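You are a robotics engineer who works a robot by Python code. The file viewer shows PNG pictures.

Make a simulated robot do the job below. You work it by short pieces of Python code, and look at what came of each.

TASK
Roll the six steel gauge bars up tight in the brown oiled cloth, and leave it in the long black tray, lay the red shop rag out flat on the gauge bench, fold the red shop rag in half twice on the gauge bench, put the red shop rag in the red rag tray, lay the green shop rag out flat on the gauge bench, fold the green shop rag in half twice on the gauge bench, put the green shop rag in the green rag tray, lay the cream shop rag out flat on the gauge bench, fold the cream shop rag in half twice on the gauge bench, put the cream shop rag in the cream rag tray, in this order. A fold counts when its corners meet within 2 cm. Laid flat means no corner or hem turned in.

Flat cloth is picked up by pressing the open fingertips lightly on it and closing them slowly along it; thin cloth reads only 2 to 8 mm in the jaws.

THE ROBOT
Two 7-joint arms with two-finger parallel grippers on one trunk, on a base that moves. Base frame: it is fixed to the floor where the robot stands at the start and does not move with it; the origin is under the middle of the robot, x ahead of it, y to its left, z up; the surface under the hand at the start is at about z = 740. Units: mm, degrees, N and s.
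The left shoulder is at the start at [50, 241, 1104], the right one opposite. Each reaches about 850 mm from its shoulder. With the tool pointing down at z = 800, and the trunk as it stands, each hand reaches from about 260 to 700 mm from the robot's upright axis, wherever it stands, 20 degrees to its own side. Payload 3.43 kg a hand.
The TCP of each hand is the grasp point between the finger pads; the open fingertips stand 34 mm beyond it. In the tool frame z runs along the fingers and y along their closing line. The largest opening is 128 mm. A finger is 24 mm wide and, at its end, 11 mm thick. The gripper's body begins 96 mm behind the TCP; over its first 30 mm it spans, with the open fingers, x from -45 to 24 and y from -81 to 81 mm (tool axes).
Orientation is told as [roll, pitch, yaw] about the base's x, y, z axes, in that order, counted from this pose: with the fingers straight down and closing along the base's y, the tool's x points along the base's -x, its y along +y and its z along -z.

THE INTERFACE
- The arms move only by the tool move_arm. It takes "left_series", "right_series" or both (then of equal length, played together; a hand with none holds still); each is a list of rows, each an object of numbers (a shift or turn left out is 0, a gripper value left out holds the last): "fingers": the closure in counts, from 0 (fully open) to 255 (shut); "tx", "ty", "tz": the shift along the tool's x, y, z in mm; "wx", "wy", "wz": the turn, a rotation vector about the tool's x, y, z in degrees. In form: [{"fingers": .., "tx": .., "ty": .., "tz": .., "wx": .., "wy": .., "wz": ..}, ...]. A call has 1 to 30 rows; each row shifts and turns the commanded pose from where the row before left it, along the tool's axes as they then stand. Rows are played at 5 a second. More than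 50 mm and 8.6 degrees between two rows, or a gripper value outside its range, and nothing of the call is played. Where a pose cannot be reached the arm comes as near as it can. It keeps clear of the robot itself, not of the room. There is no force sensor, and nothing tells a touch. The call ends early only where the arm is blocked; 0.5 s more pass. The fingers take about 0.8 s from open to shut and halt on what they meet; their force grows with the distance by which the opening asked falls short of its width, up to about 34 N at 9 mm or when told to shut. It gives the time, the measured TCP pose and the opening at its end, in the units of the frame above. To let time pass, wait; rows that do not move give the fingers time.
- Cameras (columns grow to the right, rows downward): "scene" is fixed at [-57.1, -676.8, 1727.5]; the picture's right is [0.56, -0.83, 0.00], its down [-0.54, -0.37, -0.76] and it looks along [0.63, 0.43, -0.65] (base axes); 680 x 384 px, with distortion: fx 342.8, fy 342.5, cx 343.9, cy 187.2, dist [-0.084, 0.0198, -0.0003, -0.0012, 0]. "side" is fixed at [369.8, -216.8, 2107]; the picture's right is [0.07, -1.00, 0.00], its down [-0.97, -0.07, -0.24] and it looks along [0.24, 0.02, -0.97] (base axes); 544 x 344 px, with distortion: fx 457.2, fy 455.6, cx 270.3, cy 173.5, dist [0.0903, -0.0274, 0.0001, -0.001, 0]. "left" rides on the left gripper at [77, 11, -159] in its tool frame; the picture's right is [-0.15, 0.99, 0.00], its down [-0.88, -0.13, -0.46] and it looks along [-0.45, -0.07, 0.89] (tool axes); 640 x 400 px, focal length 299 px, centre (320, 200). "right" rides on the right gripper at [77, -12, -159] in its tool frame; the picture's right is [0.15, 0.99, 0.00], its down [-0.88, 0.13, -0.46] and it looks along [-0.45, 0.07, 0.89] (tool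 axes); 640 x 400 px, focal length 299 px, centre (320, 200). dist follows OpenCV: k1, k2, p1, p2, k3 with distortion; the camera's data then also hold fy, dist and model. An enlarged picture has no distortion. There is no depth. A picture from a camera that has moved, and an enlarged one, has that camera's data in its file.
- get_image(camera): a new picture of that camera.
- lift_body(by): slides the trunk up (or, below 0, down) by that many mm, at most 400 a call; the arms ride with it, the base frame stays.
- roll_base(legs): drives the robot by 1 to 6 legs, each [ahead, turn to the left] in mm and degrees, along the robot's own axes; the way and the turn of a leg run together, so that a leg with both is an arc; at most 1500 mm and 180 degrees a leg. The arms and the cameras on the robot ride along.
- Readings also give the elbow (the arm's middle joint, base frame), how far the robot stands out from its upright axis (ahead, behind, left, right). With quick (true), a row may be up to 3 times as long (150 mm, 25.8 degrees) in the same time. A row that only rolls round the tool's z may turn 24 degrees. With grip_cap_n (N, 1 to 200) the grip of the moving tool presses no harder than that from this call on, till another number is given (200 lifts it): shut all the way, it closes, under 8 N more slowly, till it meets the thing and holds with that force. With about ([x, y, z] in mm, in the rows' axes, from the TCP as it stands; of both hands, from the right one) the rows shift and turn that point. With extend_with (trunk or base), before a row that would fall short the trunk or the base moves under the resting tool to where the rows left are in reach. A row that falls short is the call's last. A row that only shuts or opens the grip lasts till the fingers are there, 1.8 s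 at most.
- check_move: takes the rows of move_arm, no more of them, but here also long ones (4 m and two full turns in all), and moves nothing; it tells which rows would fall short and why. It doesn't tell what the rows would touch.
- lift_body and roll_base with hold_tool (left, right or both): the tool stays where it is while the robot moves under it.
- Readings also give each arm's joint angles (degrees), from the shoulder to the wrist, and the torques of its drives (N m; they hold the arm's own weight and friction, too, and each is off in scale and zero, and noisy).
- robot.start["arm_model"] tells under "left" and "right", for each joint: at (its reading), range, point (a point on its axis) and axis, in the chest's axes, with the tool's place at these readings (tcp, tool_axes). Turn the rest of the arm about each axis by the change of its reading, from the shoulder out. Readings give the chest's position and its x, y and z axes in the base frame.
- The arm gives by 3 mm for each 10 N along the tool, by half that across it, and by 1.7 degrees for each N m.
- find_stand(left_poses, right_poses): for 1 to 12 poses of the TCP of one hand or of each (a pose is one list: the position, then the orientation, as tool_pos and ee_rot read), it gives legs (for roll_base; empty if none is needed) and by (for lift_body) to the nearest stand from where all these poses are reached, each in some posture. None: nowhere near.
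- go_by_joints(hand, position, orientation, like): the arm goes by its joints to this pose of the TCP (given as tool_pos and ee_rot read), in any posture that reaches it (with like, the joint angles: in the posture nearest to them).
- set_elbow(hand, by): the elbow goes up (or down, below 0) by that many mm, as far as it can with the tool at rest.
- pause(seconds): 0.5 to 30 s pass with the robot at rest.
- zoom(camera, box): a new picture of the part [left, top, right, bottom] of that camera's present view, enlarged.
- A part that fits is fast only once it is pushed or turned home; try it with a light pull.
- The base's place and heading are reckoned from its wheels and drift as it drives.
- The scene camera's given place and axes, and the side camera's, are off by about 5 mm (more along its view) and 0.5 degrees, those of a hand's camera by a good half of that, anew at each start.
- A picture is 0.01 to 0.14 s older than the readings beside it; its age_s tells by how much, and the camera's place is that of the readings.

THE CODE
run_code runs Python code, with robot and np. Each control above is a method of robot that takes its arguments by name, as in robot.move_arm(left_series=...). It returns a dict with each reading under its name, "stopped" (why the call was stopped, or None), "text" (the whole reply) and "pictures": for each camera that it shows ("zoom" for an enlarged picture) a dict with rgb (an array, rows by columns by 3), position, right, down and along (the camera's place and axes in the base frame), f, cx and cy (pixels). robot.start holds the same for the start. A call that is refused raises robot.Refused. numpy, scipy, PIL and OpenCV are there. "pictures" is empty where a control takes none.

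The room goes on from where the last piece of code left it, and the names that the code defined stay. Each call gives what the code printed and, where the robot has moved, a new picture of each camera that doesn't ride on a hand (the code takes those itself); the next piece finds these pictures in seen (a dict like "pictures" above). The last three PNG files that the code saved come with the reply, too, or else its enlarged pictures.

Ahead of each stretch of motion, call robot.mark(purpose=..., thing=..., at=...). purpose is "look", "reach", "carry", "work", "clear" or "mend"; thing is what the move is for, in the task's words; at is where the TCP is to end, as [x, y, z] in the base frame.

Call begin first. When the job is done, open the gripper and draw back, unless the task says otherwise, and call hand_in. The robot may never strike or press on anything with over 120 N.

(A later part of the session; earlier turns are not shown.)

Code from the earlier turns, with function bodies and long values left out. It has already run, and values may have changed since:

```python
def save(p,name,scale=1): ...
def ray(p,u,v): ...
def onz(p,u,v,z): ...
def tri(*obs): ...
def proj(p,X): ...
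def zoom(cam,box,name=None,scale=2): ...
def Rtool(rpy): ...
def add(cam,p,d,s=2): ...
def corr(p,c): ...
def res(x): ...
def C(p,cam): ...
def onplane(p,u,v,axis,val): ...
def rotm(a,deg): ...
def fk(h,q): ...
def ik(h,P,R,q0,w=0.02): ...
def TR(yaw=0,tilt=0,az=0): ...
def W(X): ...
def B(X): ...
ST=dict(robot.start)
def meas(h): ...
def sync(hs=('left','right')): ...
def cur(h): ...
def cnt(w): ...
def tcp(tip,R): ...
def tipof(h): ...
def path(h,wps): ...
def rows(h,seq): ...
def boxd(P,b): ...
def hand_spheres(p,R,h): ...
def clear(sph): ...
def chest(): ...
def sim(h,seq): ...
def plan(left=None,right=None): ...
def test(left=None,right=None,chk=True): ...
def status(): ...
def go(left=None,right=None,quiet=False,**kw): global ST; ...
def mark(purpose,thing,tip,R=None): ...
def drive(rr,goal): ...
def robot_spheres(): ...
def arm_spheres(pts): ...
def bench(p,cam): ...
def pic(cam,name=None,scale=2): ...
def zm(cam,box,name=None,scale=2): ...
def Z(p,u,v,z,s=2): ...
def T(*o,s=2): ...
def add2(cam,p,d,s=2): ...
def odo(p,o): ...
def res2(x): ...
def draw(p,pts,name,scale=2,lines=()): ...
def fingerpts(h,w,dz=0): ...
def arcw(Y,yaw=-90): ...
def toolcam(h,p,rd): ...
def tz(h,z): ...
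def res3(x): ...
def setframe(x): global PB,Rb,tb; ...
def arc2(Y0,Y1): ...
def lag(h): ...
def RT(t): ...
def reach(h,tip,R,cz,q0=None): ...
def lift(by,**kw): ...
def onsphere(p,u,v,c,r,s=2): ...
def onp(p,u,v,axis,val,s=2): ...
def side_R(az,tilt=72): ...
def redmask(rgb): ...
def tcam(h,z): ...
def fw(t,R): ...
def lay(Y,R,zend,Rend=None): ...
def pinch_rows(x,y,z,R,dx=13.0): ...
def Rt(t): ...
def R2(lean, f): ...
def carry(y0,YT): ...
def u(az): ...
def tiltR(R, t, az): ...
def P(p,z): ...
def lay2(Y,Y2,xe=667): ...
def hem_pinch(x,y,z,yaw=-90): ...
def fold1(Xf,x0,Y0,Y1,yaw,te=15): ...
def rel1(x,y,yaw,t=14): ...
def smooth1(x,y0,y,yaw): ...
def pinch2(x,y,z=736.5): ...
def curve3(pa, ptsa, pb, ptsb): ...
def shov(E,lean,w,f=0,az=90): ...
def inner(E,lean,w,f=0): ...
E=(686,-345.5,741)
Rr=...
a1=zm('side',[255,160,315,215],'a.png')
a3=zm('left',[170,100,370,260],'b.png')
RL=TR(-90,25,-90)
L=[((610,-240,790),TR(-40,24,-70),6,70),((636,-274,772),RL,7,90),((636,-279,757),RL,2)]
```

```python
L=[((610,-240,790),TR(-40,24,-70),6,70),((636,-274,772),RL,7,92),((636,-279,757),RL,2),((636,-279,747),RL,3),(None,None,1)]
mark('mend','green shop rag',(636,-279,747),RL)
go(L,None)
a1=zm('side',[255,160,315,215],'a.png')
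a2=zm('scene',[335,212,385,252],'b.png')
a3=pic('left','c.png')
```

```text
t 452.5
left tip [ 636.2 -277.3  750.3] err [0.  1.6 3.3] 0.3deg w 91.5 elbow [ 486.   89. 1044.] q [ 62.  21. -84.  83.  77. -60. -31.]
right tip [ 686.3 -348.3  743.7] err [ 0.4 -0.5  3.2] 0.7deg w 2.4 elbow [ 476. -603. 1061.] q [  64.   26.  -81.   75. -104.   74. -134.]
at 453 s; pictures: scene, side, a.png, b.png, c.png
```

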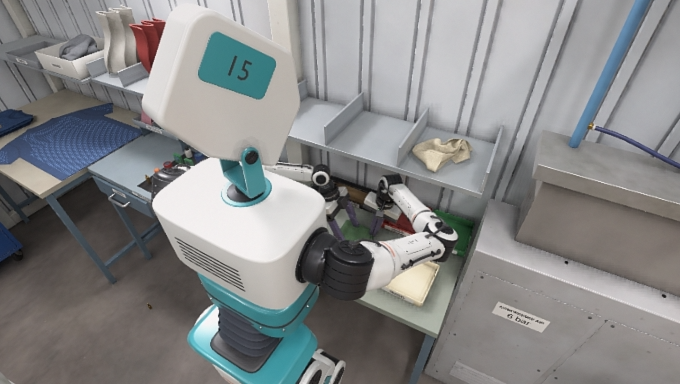

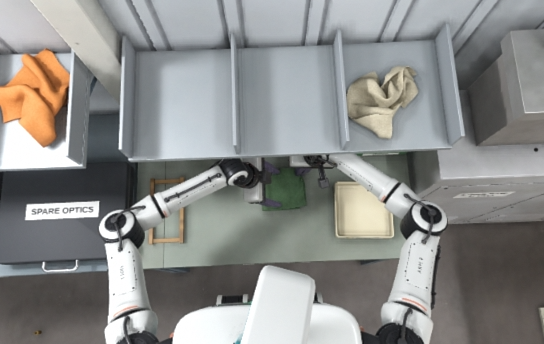

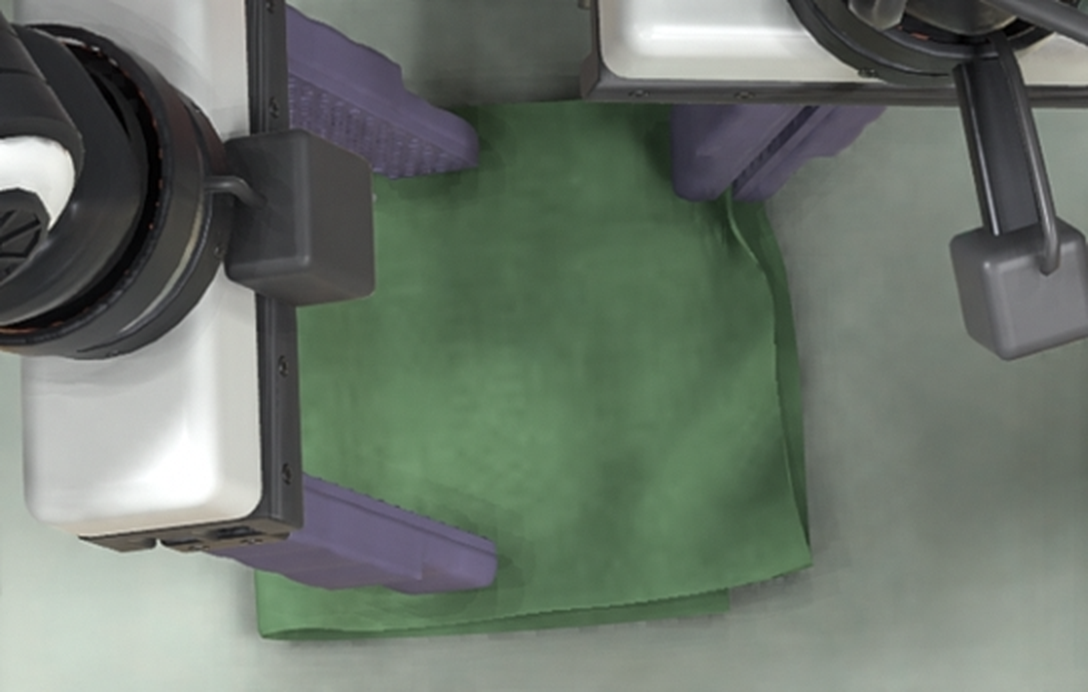

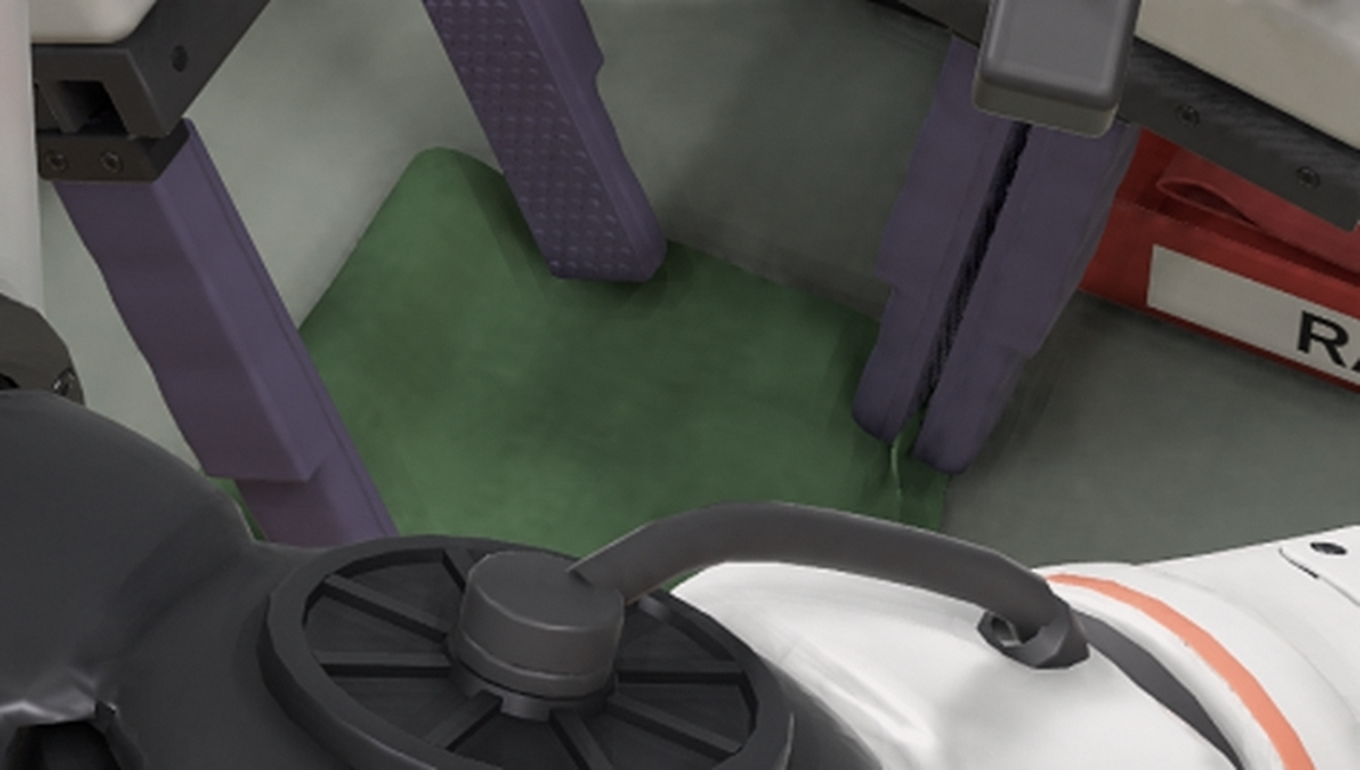

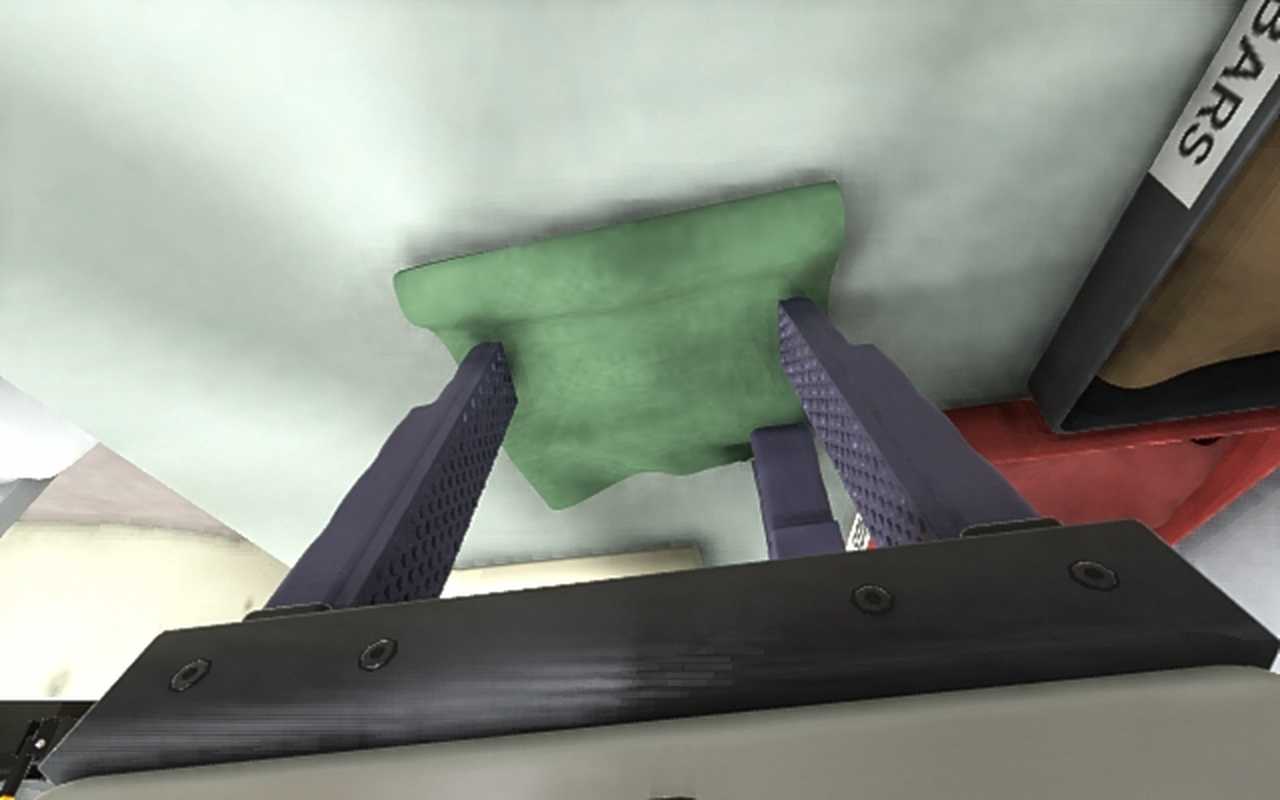

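```python
L=[((636,-266.5,746.6),TR(-92,25,-92),5),(None,None,1)]
Rr=[((686,-336.5,740.8),R2(-11,0),5),(None,None,1)]
mark('mend','green shop rag',(636,-266.5,746.6),TR(-92,25,-92))
go(L,Rr)
a1=zm('side',[255,160,315,215],'a.png')
b2=zm('right',[220,110,420,235],'b.png')
a3=zm('left',[170,60,450,270],'c.png')
```

```text
t 453.8
left tip [ 636.2 -266.8  749.4] err [ 0.  -0.4  2.8] 0.4deg w 91.6 elbow [ 482.   98. 1046.] q [ 62.  22. -84.  83.  79. -61. -35.]
right tip [ 686.4 -337.5  742.6] err [ 0.4 -0.7  1.9] 0.7deg w 2.4 elbow [ 478. -598. 1060.] q [  64.   25.  -81.   74. -104.   74. -133.]
at 454 s; pictures: scene, side, a.png, b.png, c.png
```

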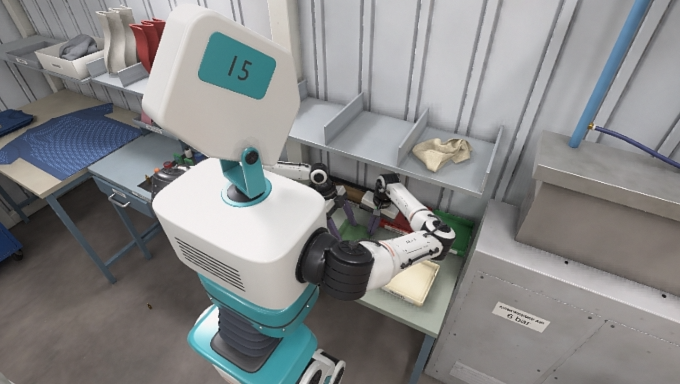

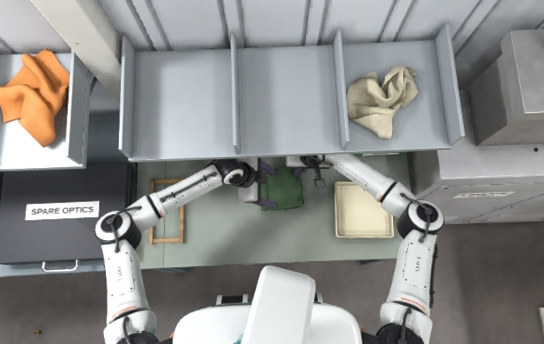

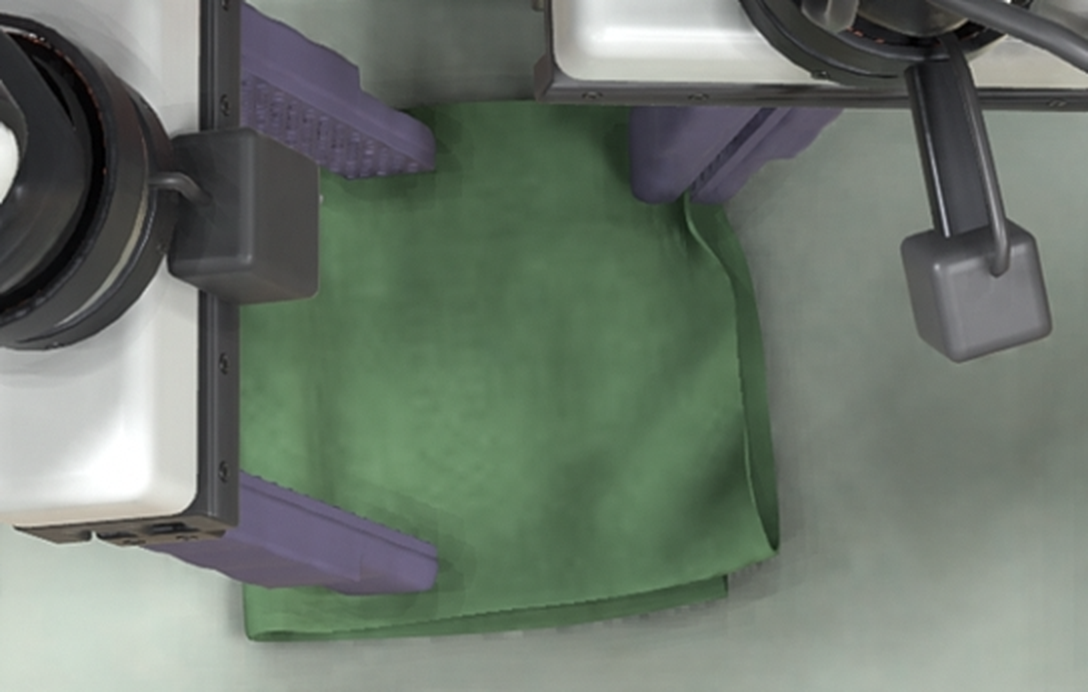

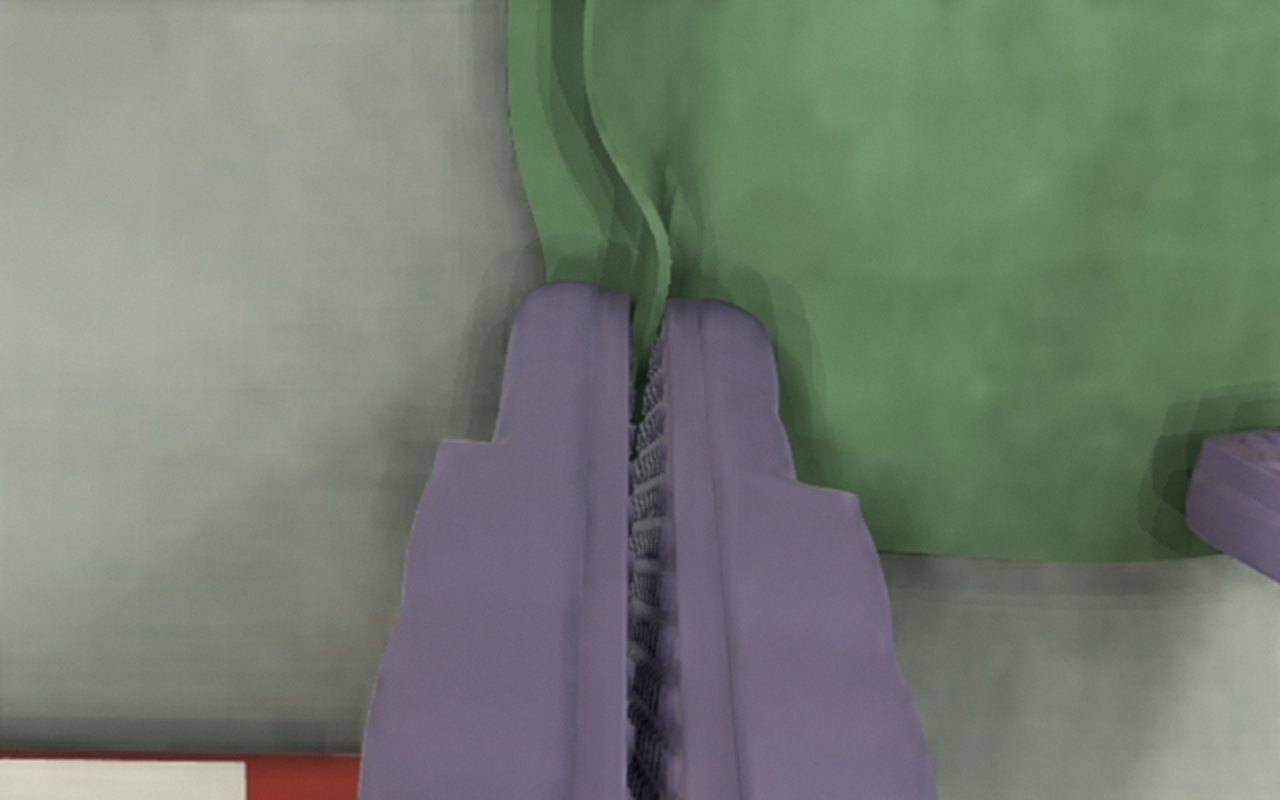

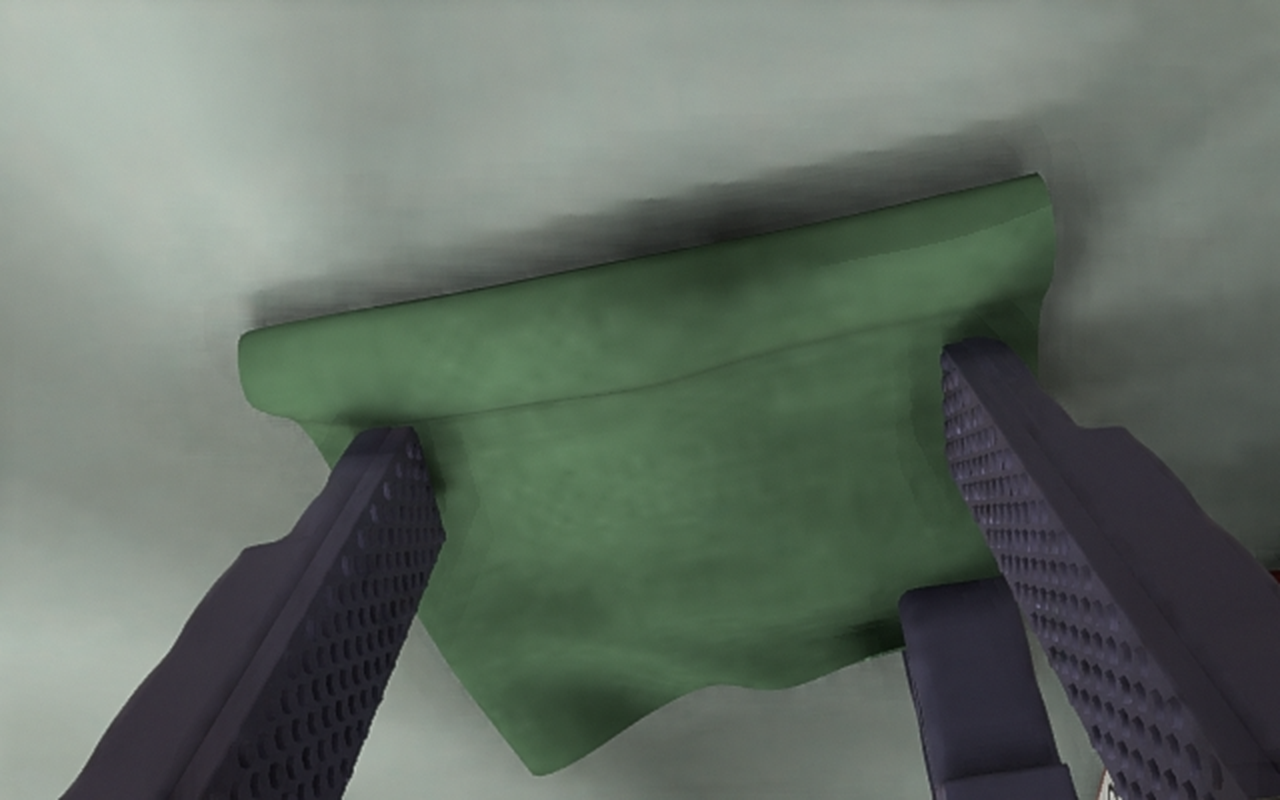

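```python
print('nearU',T((a1,777,550),(a3,540,774)))
print('nearL',Z(a1,727,600,742))
print('spN',T((a1,245,640),(a3,241,335)))
print('l3 hem at finger',Z(a1,725,207,743),Z(b2,545,278,743))
print('spF',Z(a3,1040,175,750),Z(a3,1040,175,756))
a2=zm('scene',[335,212,385,252],'a.png')
b1=pic('right','b.png')
```

```text
nearU (array([ 584. , -357.3,  762. ]), array([0.3, 0.3]))
nearL [ 576.  -346.1  742. ]
spN (array([ 569.6, -228.2,  744.6]), array([0.7, 0.7]))
l3 hem at finger [ 674.1 -350.7  743. ] [ 674.9 -348.9  743. ]
spF [ 695.2 -221.3  750. ] [ 693.4 -216.8  756. ]
at 454 s; pictures: a.png, b.png
```

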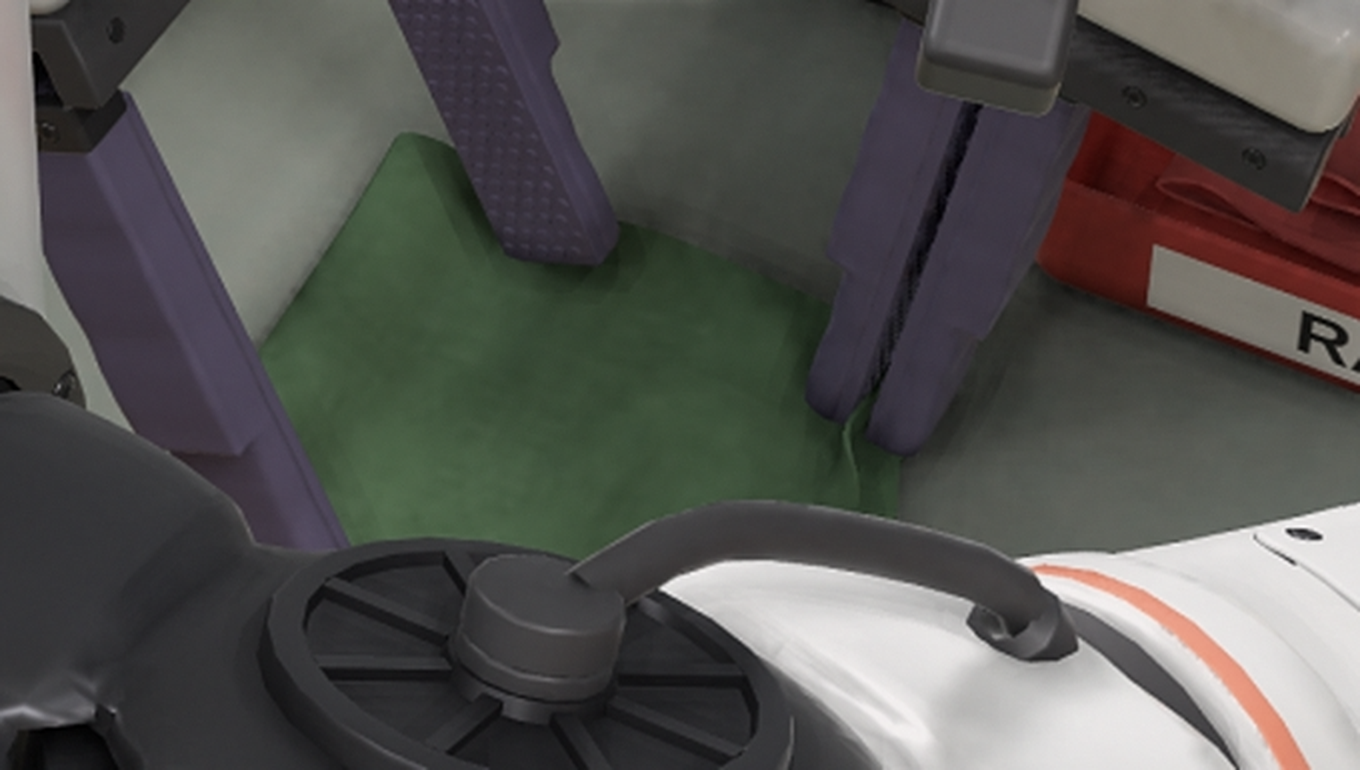

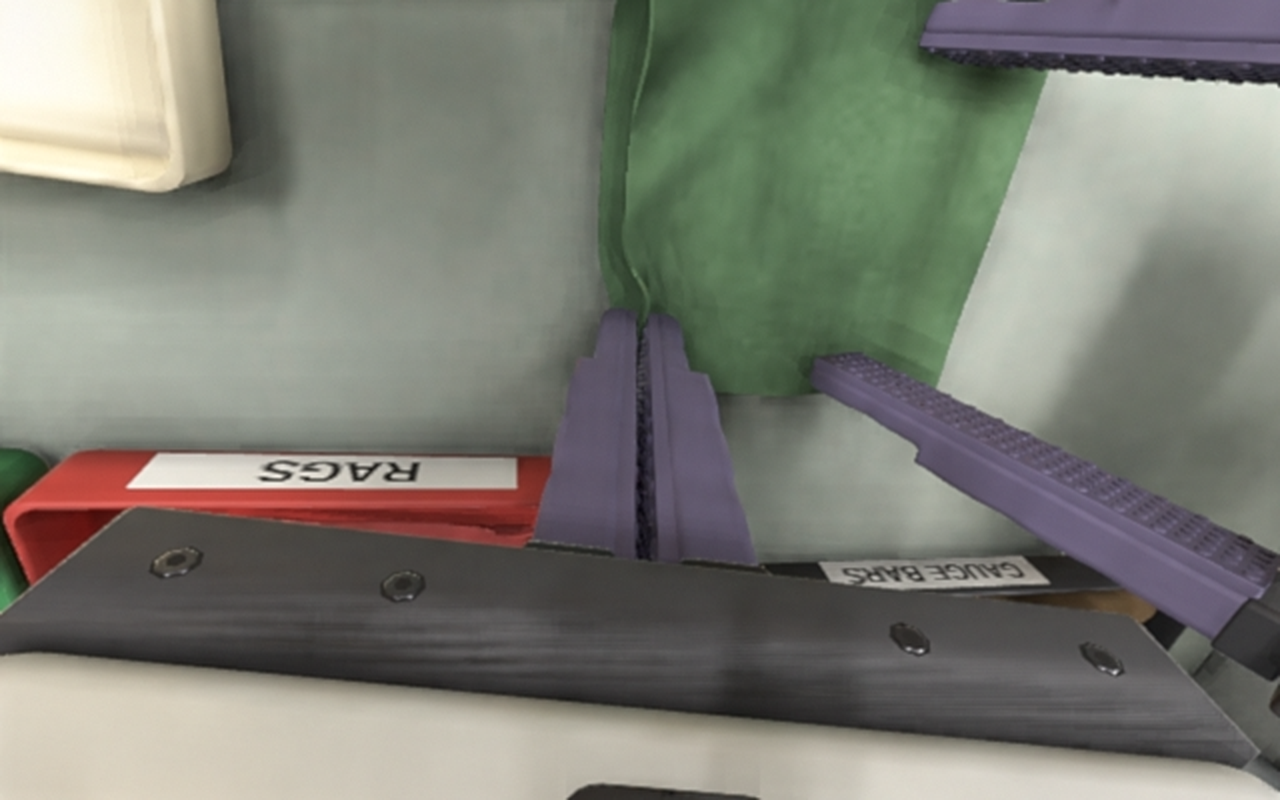

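```python
L=[((635.5,-260,746.6),TR(-95.5,25,-95.5),4),(None,None,1)]
Rr=[((686,-335.5,740.8),R2(-11,0),4),(None,None,1)]
mark('mend','green shop rag',(635.5,-260,746.6),TR(-95.5,25,-95.5))
go(L,Rr)
a1=zm('side',[255,160,315,215],'a.png')
a3=zm('left',[170,60,450,270],'c.png')
```

```text
t 455.1
left tip [ 635.5 -259.9  749.1] err [-0.2  0.   2.5] 0.3deg w 91.6 elbow [ 480.  100. 1045.] q [ 62.  23. -83.  82.  81. -62. -41.]
right tip [ 685.5 -338.   744.5] err [-0.5 -2.2  3.8] 0.7deg w 2.4 elbow [ 475. -597. 1060.] q [  64.   25.  -81.   74. -105.   74. -132.]
at 455 s; pictures: scene, side, a.png, c.png
```

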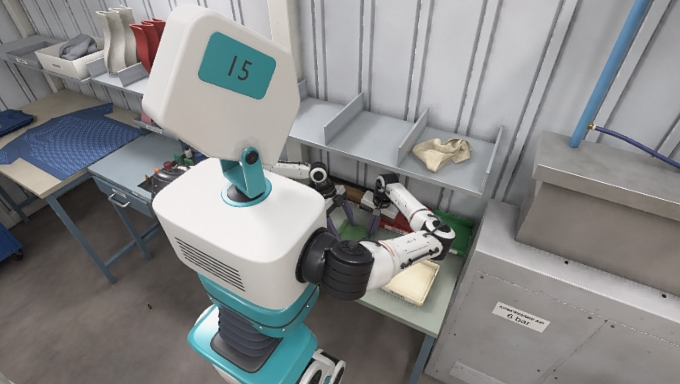

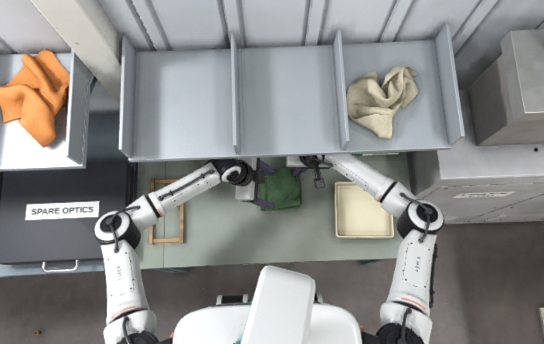

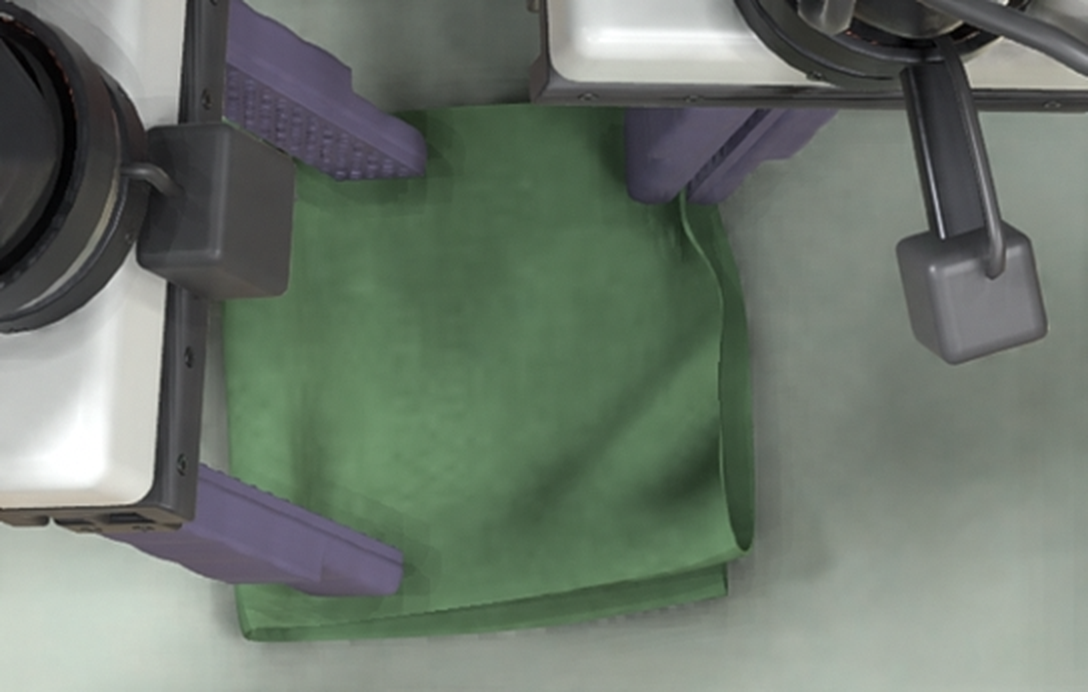

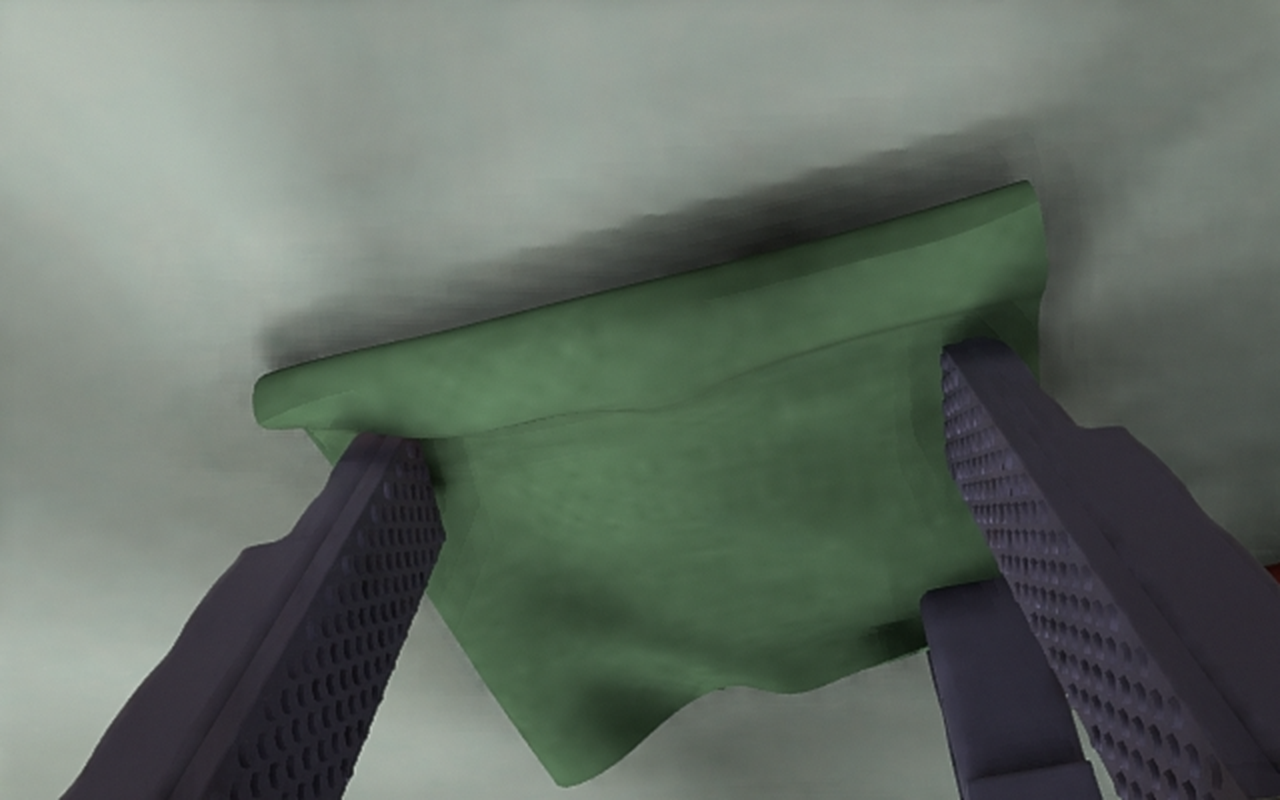

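```python
Rr=[(*inner((686,-336,746),-6,2),2),(None,None,1,9),(*inner((686,-336.5,747),0,10),1,17),(*inner((686,-337,748.5),4,18),1,22),(*inner((686,-338,750),6,22),1,22),
    (*inner((686,-347,748.5),5,22),3),(*inner((686,-349.5,741.5),3,22),3),(None,None,5),(*inner((686,-349.5,752),3,22),2),((650,-368,778),R2(-4,0),4,22)]
test(None,Rr,chk=False)
mark('mend','green shop rag',(650,-368,778),R2(-4,0))
go(None,Rr)
a1=zm('side',[255,160,315,215],'a.png')
a2=zm('scene',[335,212,385,252],'b.png')
b2=zm('right',[220,110,420,235],'c.png')
```

```text
sim right ik err 0.0 clearance (11, 'shelf', 28, 22) q end [  68.   31.  -83.   89. -107.   82. -123.] j4 70.0 89.0 |j6| 85.0 |j7| 131.0
  right 23 rows, max step 14.4 mm 6.0 deg
  hand-hand gap (22, 5)
t 460.7
left tip [ 635.6 -259.5  749.1] err [-0.   0.5  2.5] 0.3deg w 91.6 elbow [ 480.  100. 1045.] q [ 62.  23. -83.  82.  81. -62. -41.]
right tip [ 649.  -367.6  779.1] err [-1.1  0.5  1.1] 0.3deg w 22.3 elbow [ 473. -627. 1081.] q [  68.   31.  -83.   89. -106.   82. -123.]
at 461 s; pictures: scene, side, a.png, b.png, c.png
```

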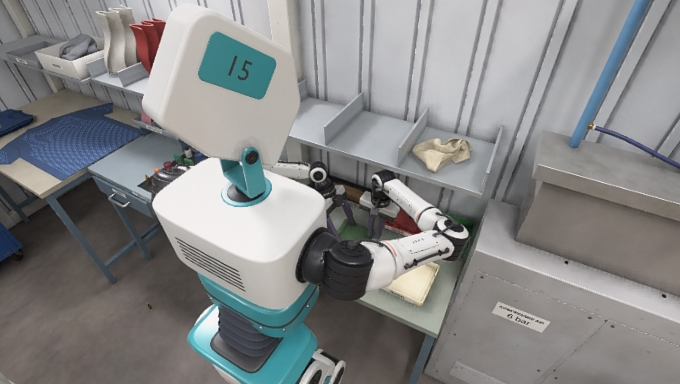

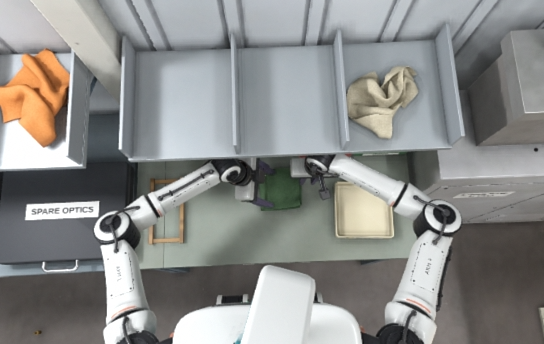

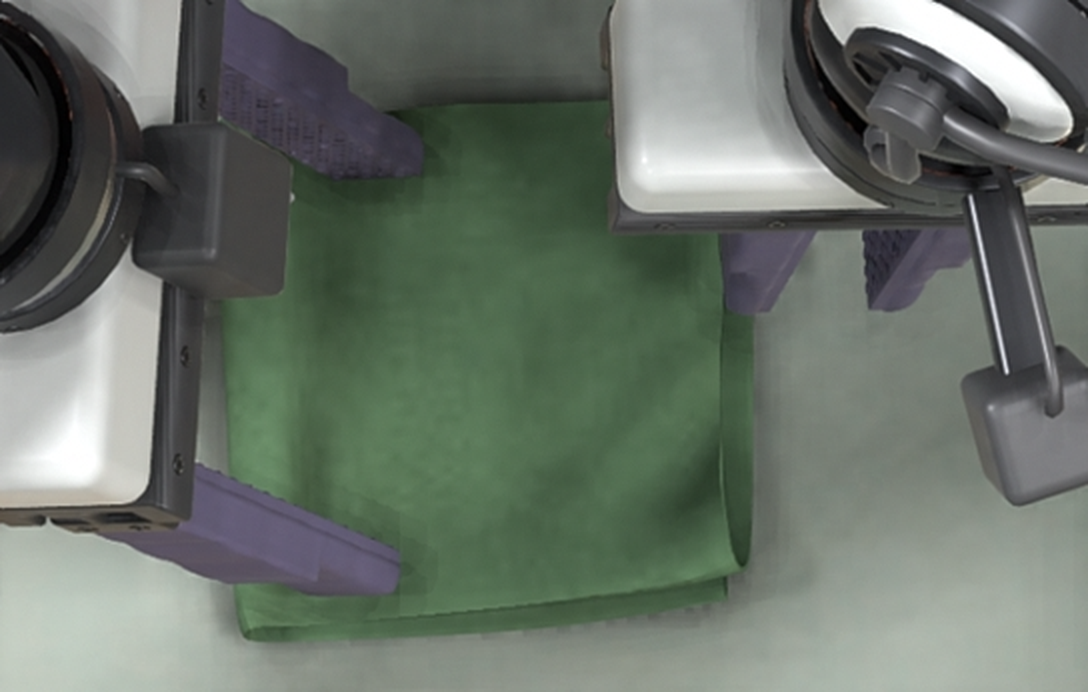

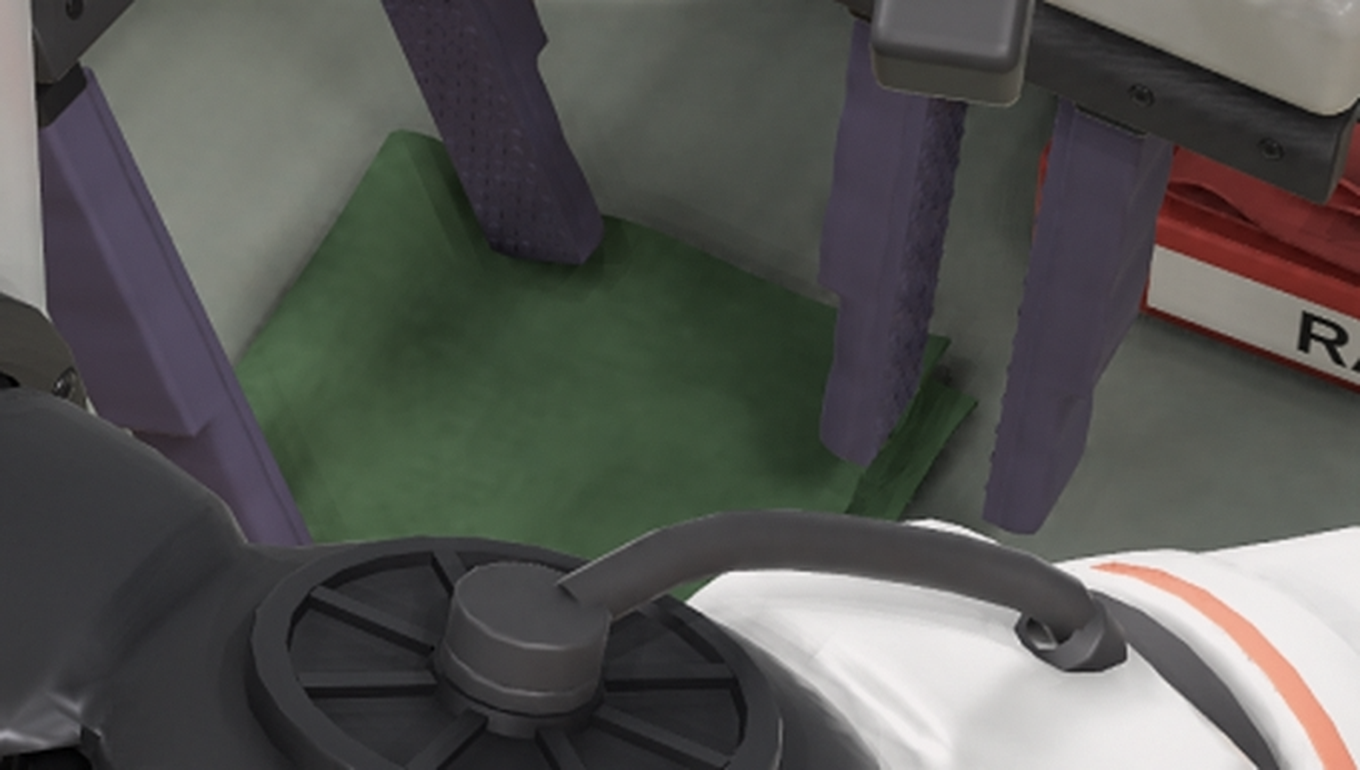

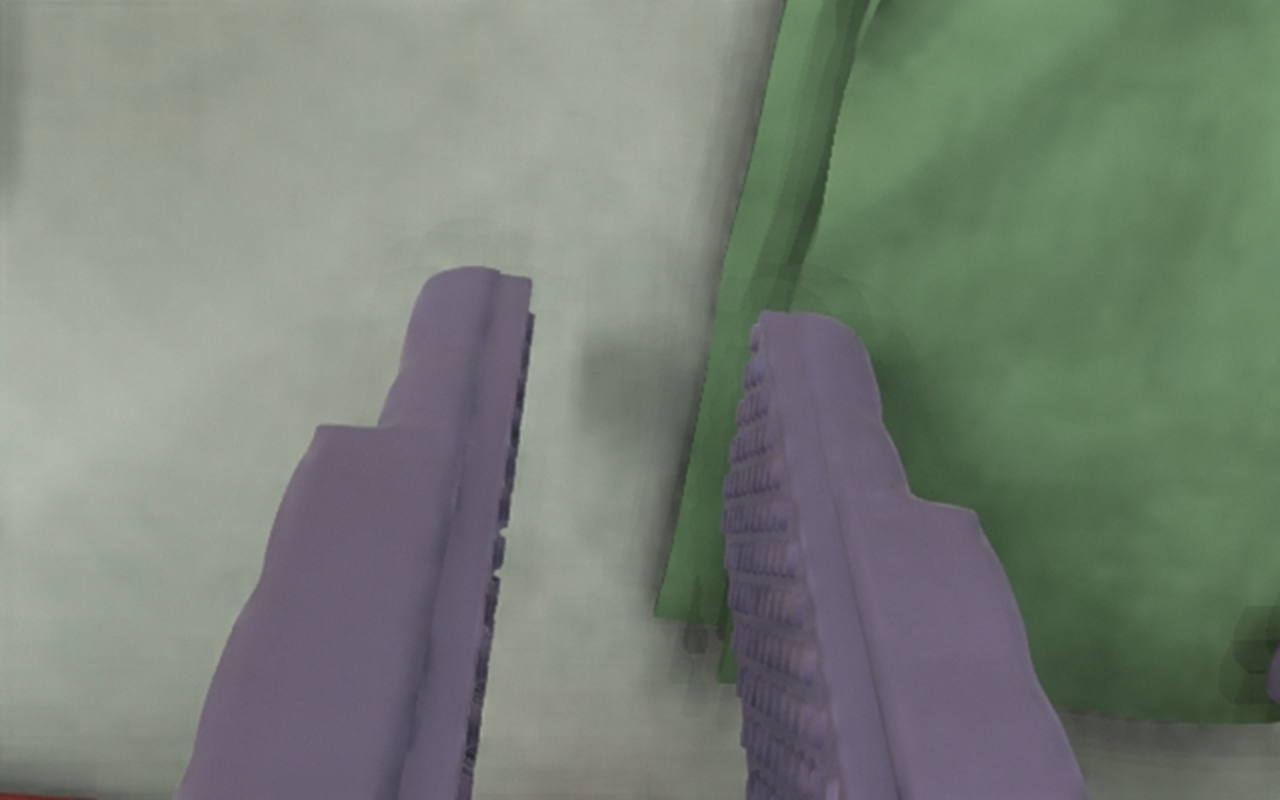

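```python
print('c3',T((a2,976,402),(b2,655,616)))
print('c4',T((a2,949,338),(b2,719,682)))
a3=zm('left',[170,60,450,270],'c.png')
a4=zm('scene',[362,228,378,244],'a.png')
b3=zm('right',[300,185,360,230],'b.png')
print('nearL',Z(a1,727,600,742))
```

```text
c3 (array([ 697.8, -355.6,  739.6]), array([0.7, 0.7]))
c4 (array([ 699.7, -347.9,  752.8]), array([0.9, 0.9]))
nearL [ 576.  -346.1  742. ]
at 461 s; pictures: c.png, a.png, b.png
```

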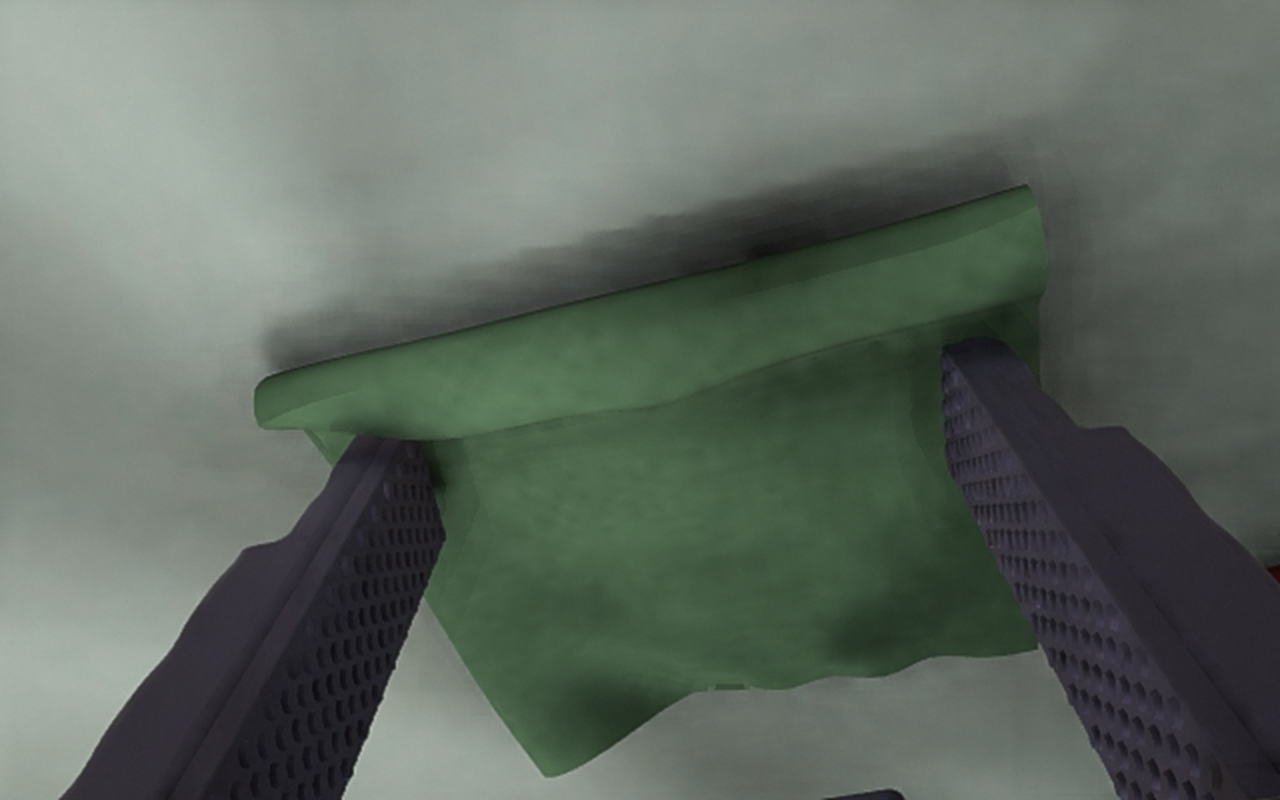

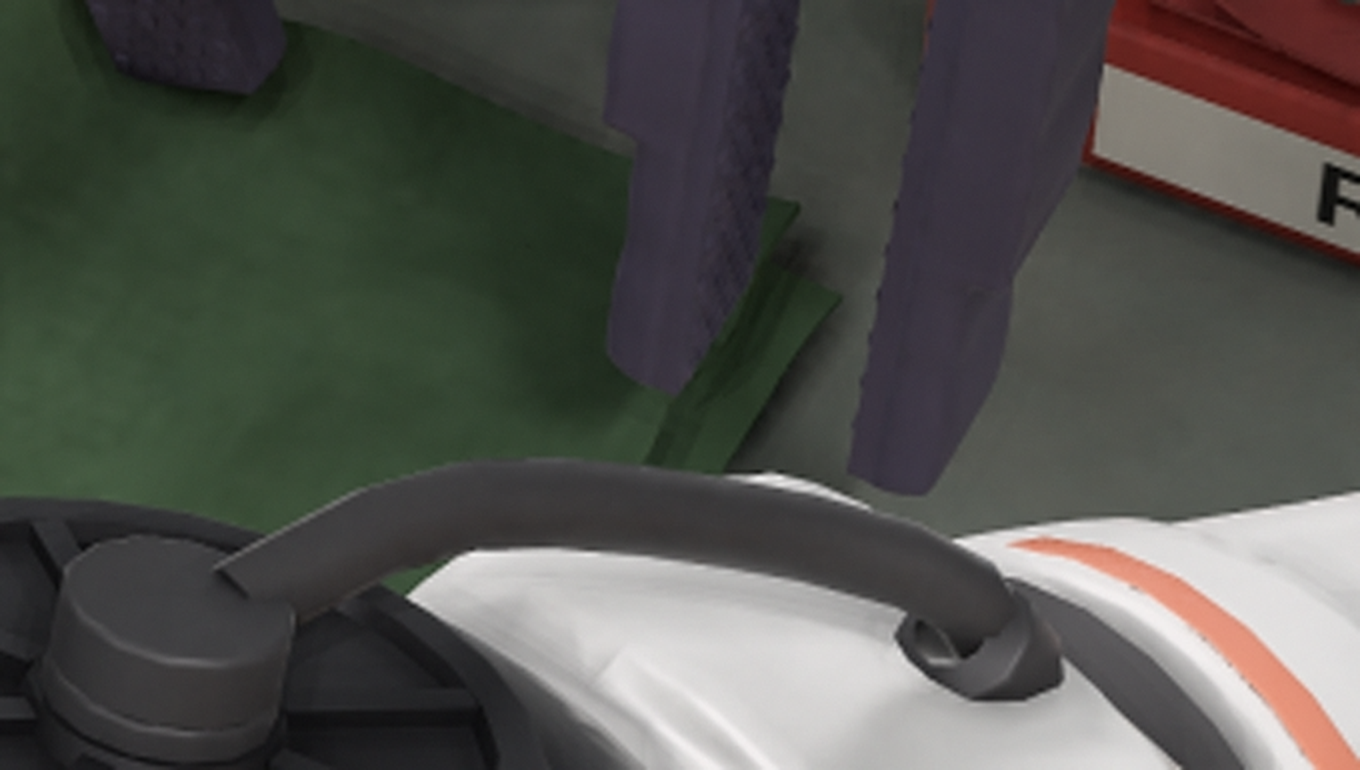

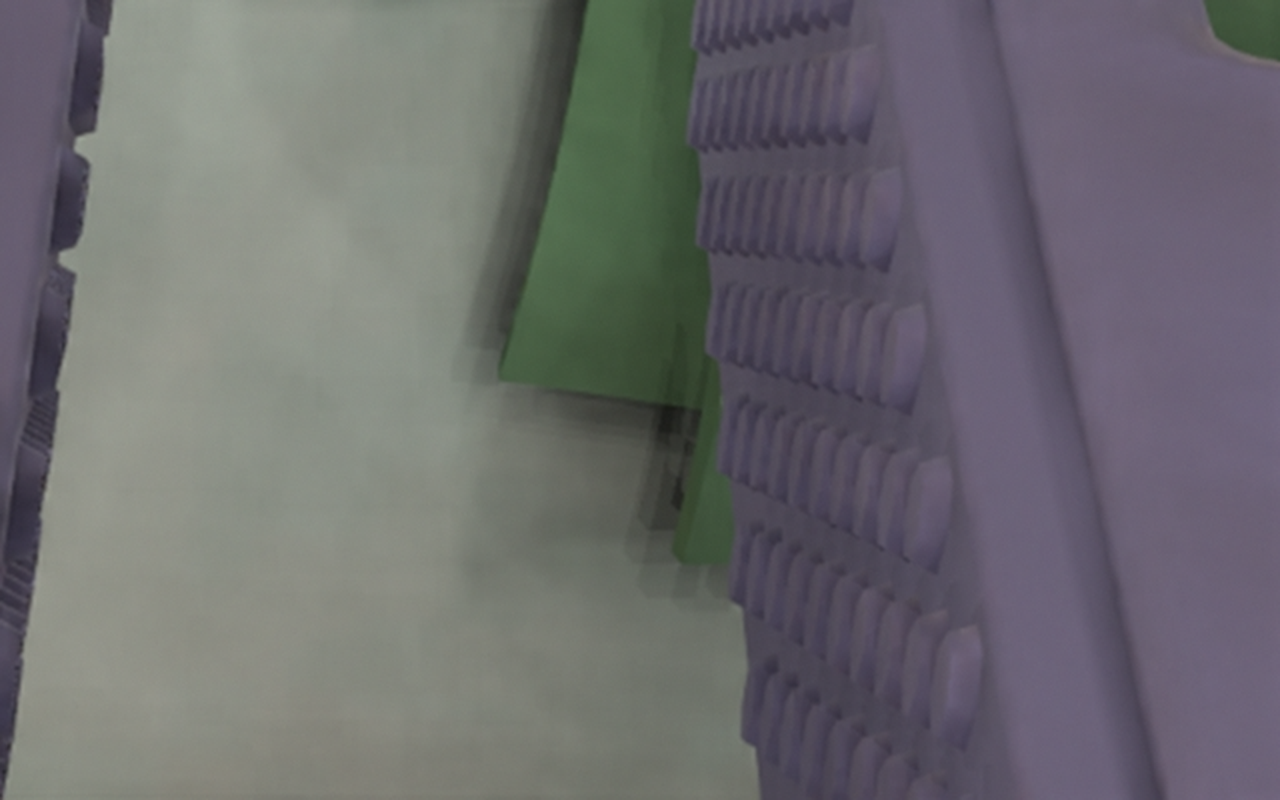

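```python
print('nearU',T((a1,742,569),(a3,550,776)))
print('spF',T((a2,398,130),(a3,1028,186)))
for uu,vv in[(785,0),(722,270),(655,616)]:print(Z(b2,uu,vv,743).round(1))
RV=TR(-135,32,-95)
L=[((636,-262,760),TR(-97,26,-95),2),((690,-262,778),TR(-115,29,-95),3,70),((742,-268,786),RV,3,50)]
Rr=[((596,-348,776),R2(-3,0),4,0),((592,-347,762),R2(-3,0),2),((589,-350,742.5),R2(-2,0),4),(None,None,6),((589,-350,756),R2(-2,0),2),((600,-375,790),R2(-4,0),3)]
test(L,Rr)
```

```text
nearU (array([ 580.2, -348.9,  764.9]), array([0.8, 0.8]))
spF (array([ 698.2, -223.5,  750.7]), array([2.1, 2.1]))
[ 613.2 -352.4  743. ]
[ 646.3 -354.4  743. ]
[ 695.6 -355.5  743. ]
 sim left ik err 0.0 clearance (18, 'shelf', 24, 7) q end [  66.   10.  -74.   48.   95.  -67. -107.] j4 48.0 83.0 |j6| 67.0 |j7| 107.0
 sim right ik err 0.0 clearance (14, 'shelf', 28, 0) q end [  67.   37.  -84.  103. -108.   83. -116.] j4 91.0 103.0 |j6| 83.0 |j7| 121.0
  left 21 rows, max step 22.9 mm 6.7 deg
  right 21 rows, max step 18.9 mm 0.7 deg
  hand-hand gap (47, 1)
   every row is in reach
at 461 s; pictures: scene, side
```

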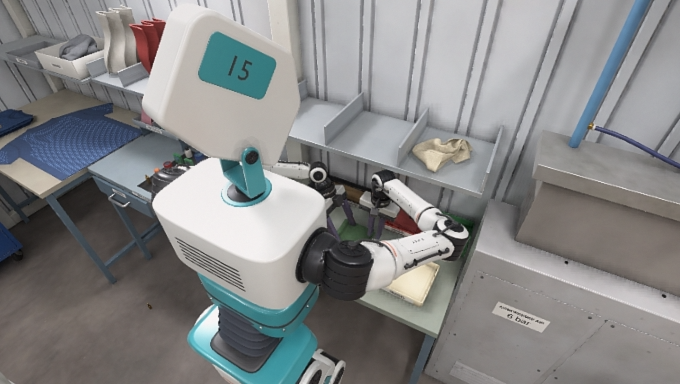

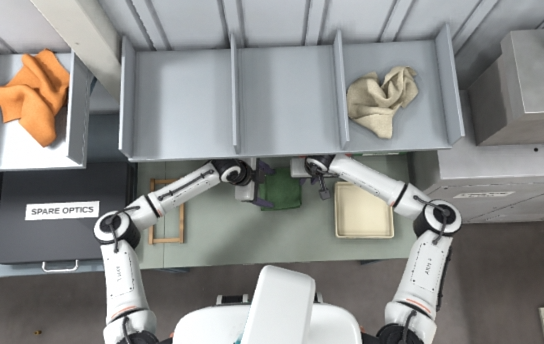

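```python
L=[(None,None,10),((636,-262,760),TR(-97,26,-95),2),((690,-262,778),TR(-115,29,-95),3,70),((742,-268,786),RV,3,50)]
Rr=[((592,-346,778),R2(-3,0),4,0),((589,-344,764),R2(-3,0),2),((586,-347.5,742.5),R2(-2,0),4),(None,None,7),((586,-347.5,757),R2(-2,0),2),((598,-385,792),R2(-6,0),3)]
test(L,Rr,chk=False)
mark('mend','green shop rag',(586,-347.5,742.5),R2(-2,0))
go(L,Rr)
a1=zm('side',[255,160,315,215],'a.png')
a3=pic('left','b.png')
b1=pic('right','c.png')
```

```text
sim left ik err 0.0 clearance (18, 'shelf', 24, 17) q end [  66.   10.  -74.   48.   95.  -67. -107.] j4 48.0 83.0 |j6| 67.0 |j7| 107.0
 sim right ik err 0.0 clearance (14, 'shelf', 28, 0) q end [  67.   41.  -83.  104. -106.   81. -118.] j4 92.0 104.0 |j6| 83.0 |j7| 121.0
  left 22 rows, max step 22.9 mm 6.7 deg
  right 22 rows, max step 23.5 mm 1.3 deg
  hand-hand gap (40, 3)
t 465.6
left tip [ 741.9 -267.4  788.1] err [-0.2  0.6  2.1] 0.5deg w 49.6 elbow [ 505.   35. 1065.] q [  67.   10.  -75.   48.   95.  -67. -106.]
right tip [ 598.1 -382.4  794.2] err [0.1 2.8 2.2] 0.3deg w 0.0 elbow [ 445. -667. 1090.] q [  67.   40.  -83.  104. -106.   81. -117.]
at 466 s; pictures: scene, side, a.png, b.png, c.png
```

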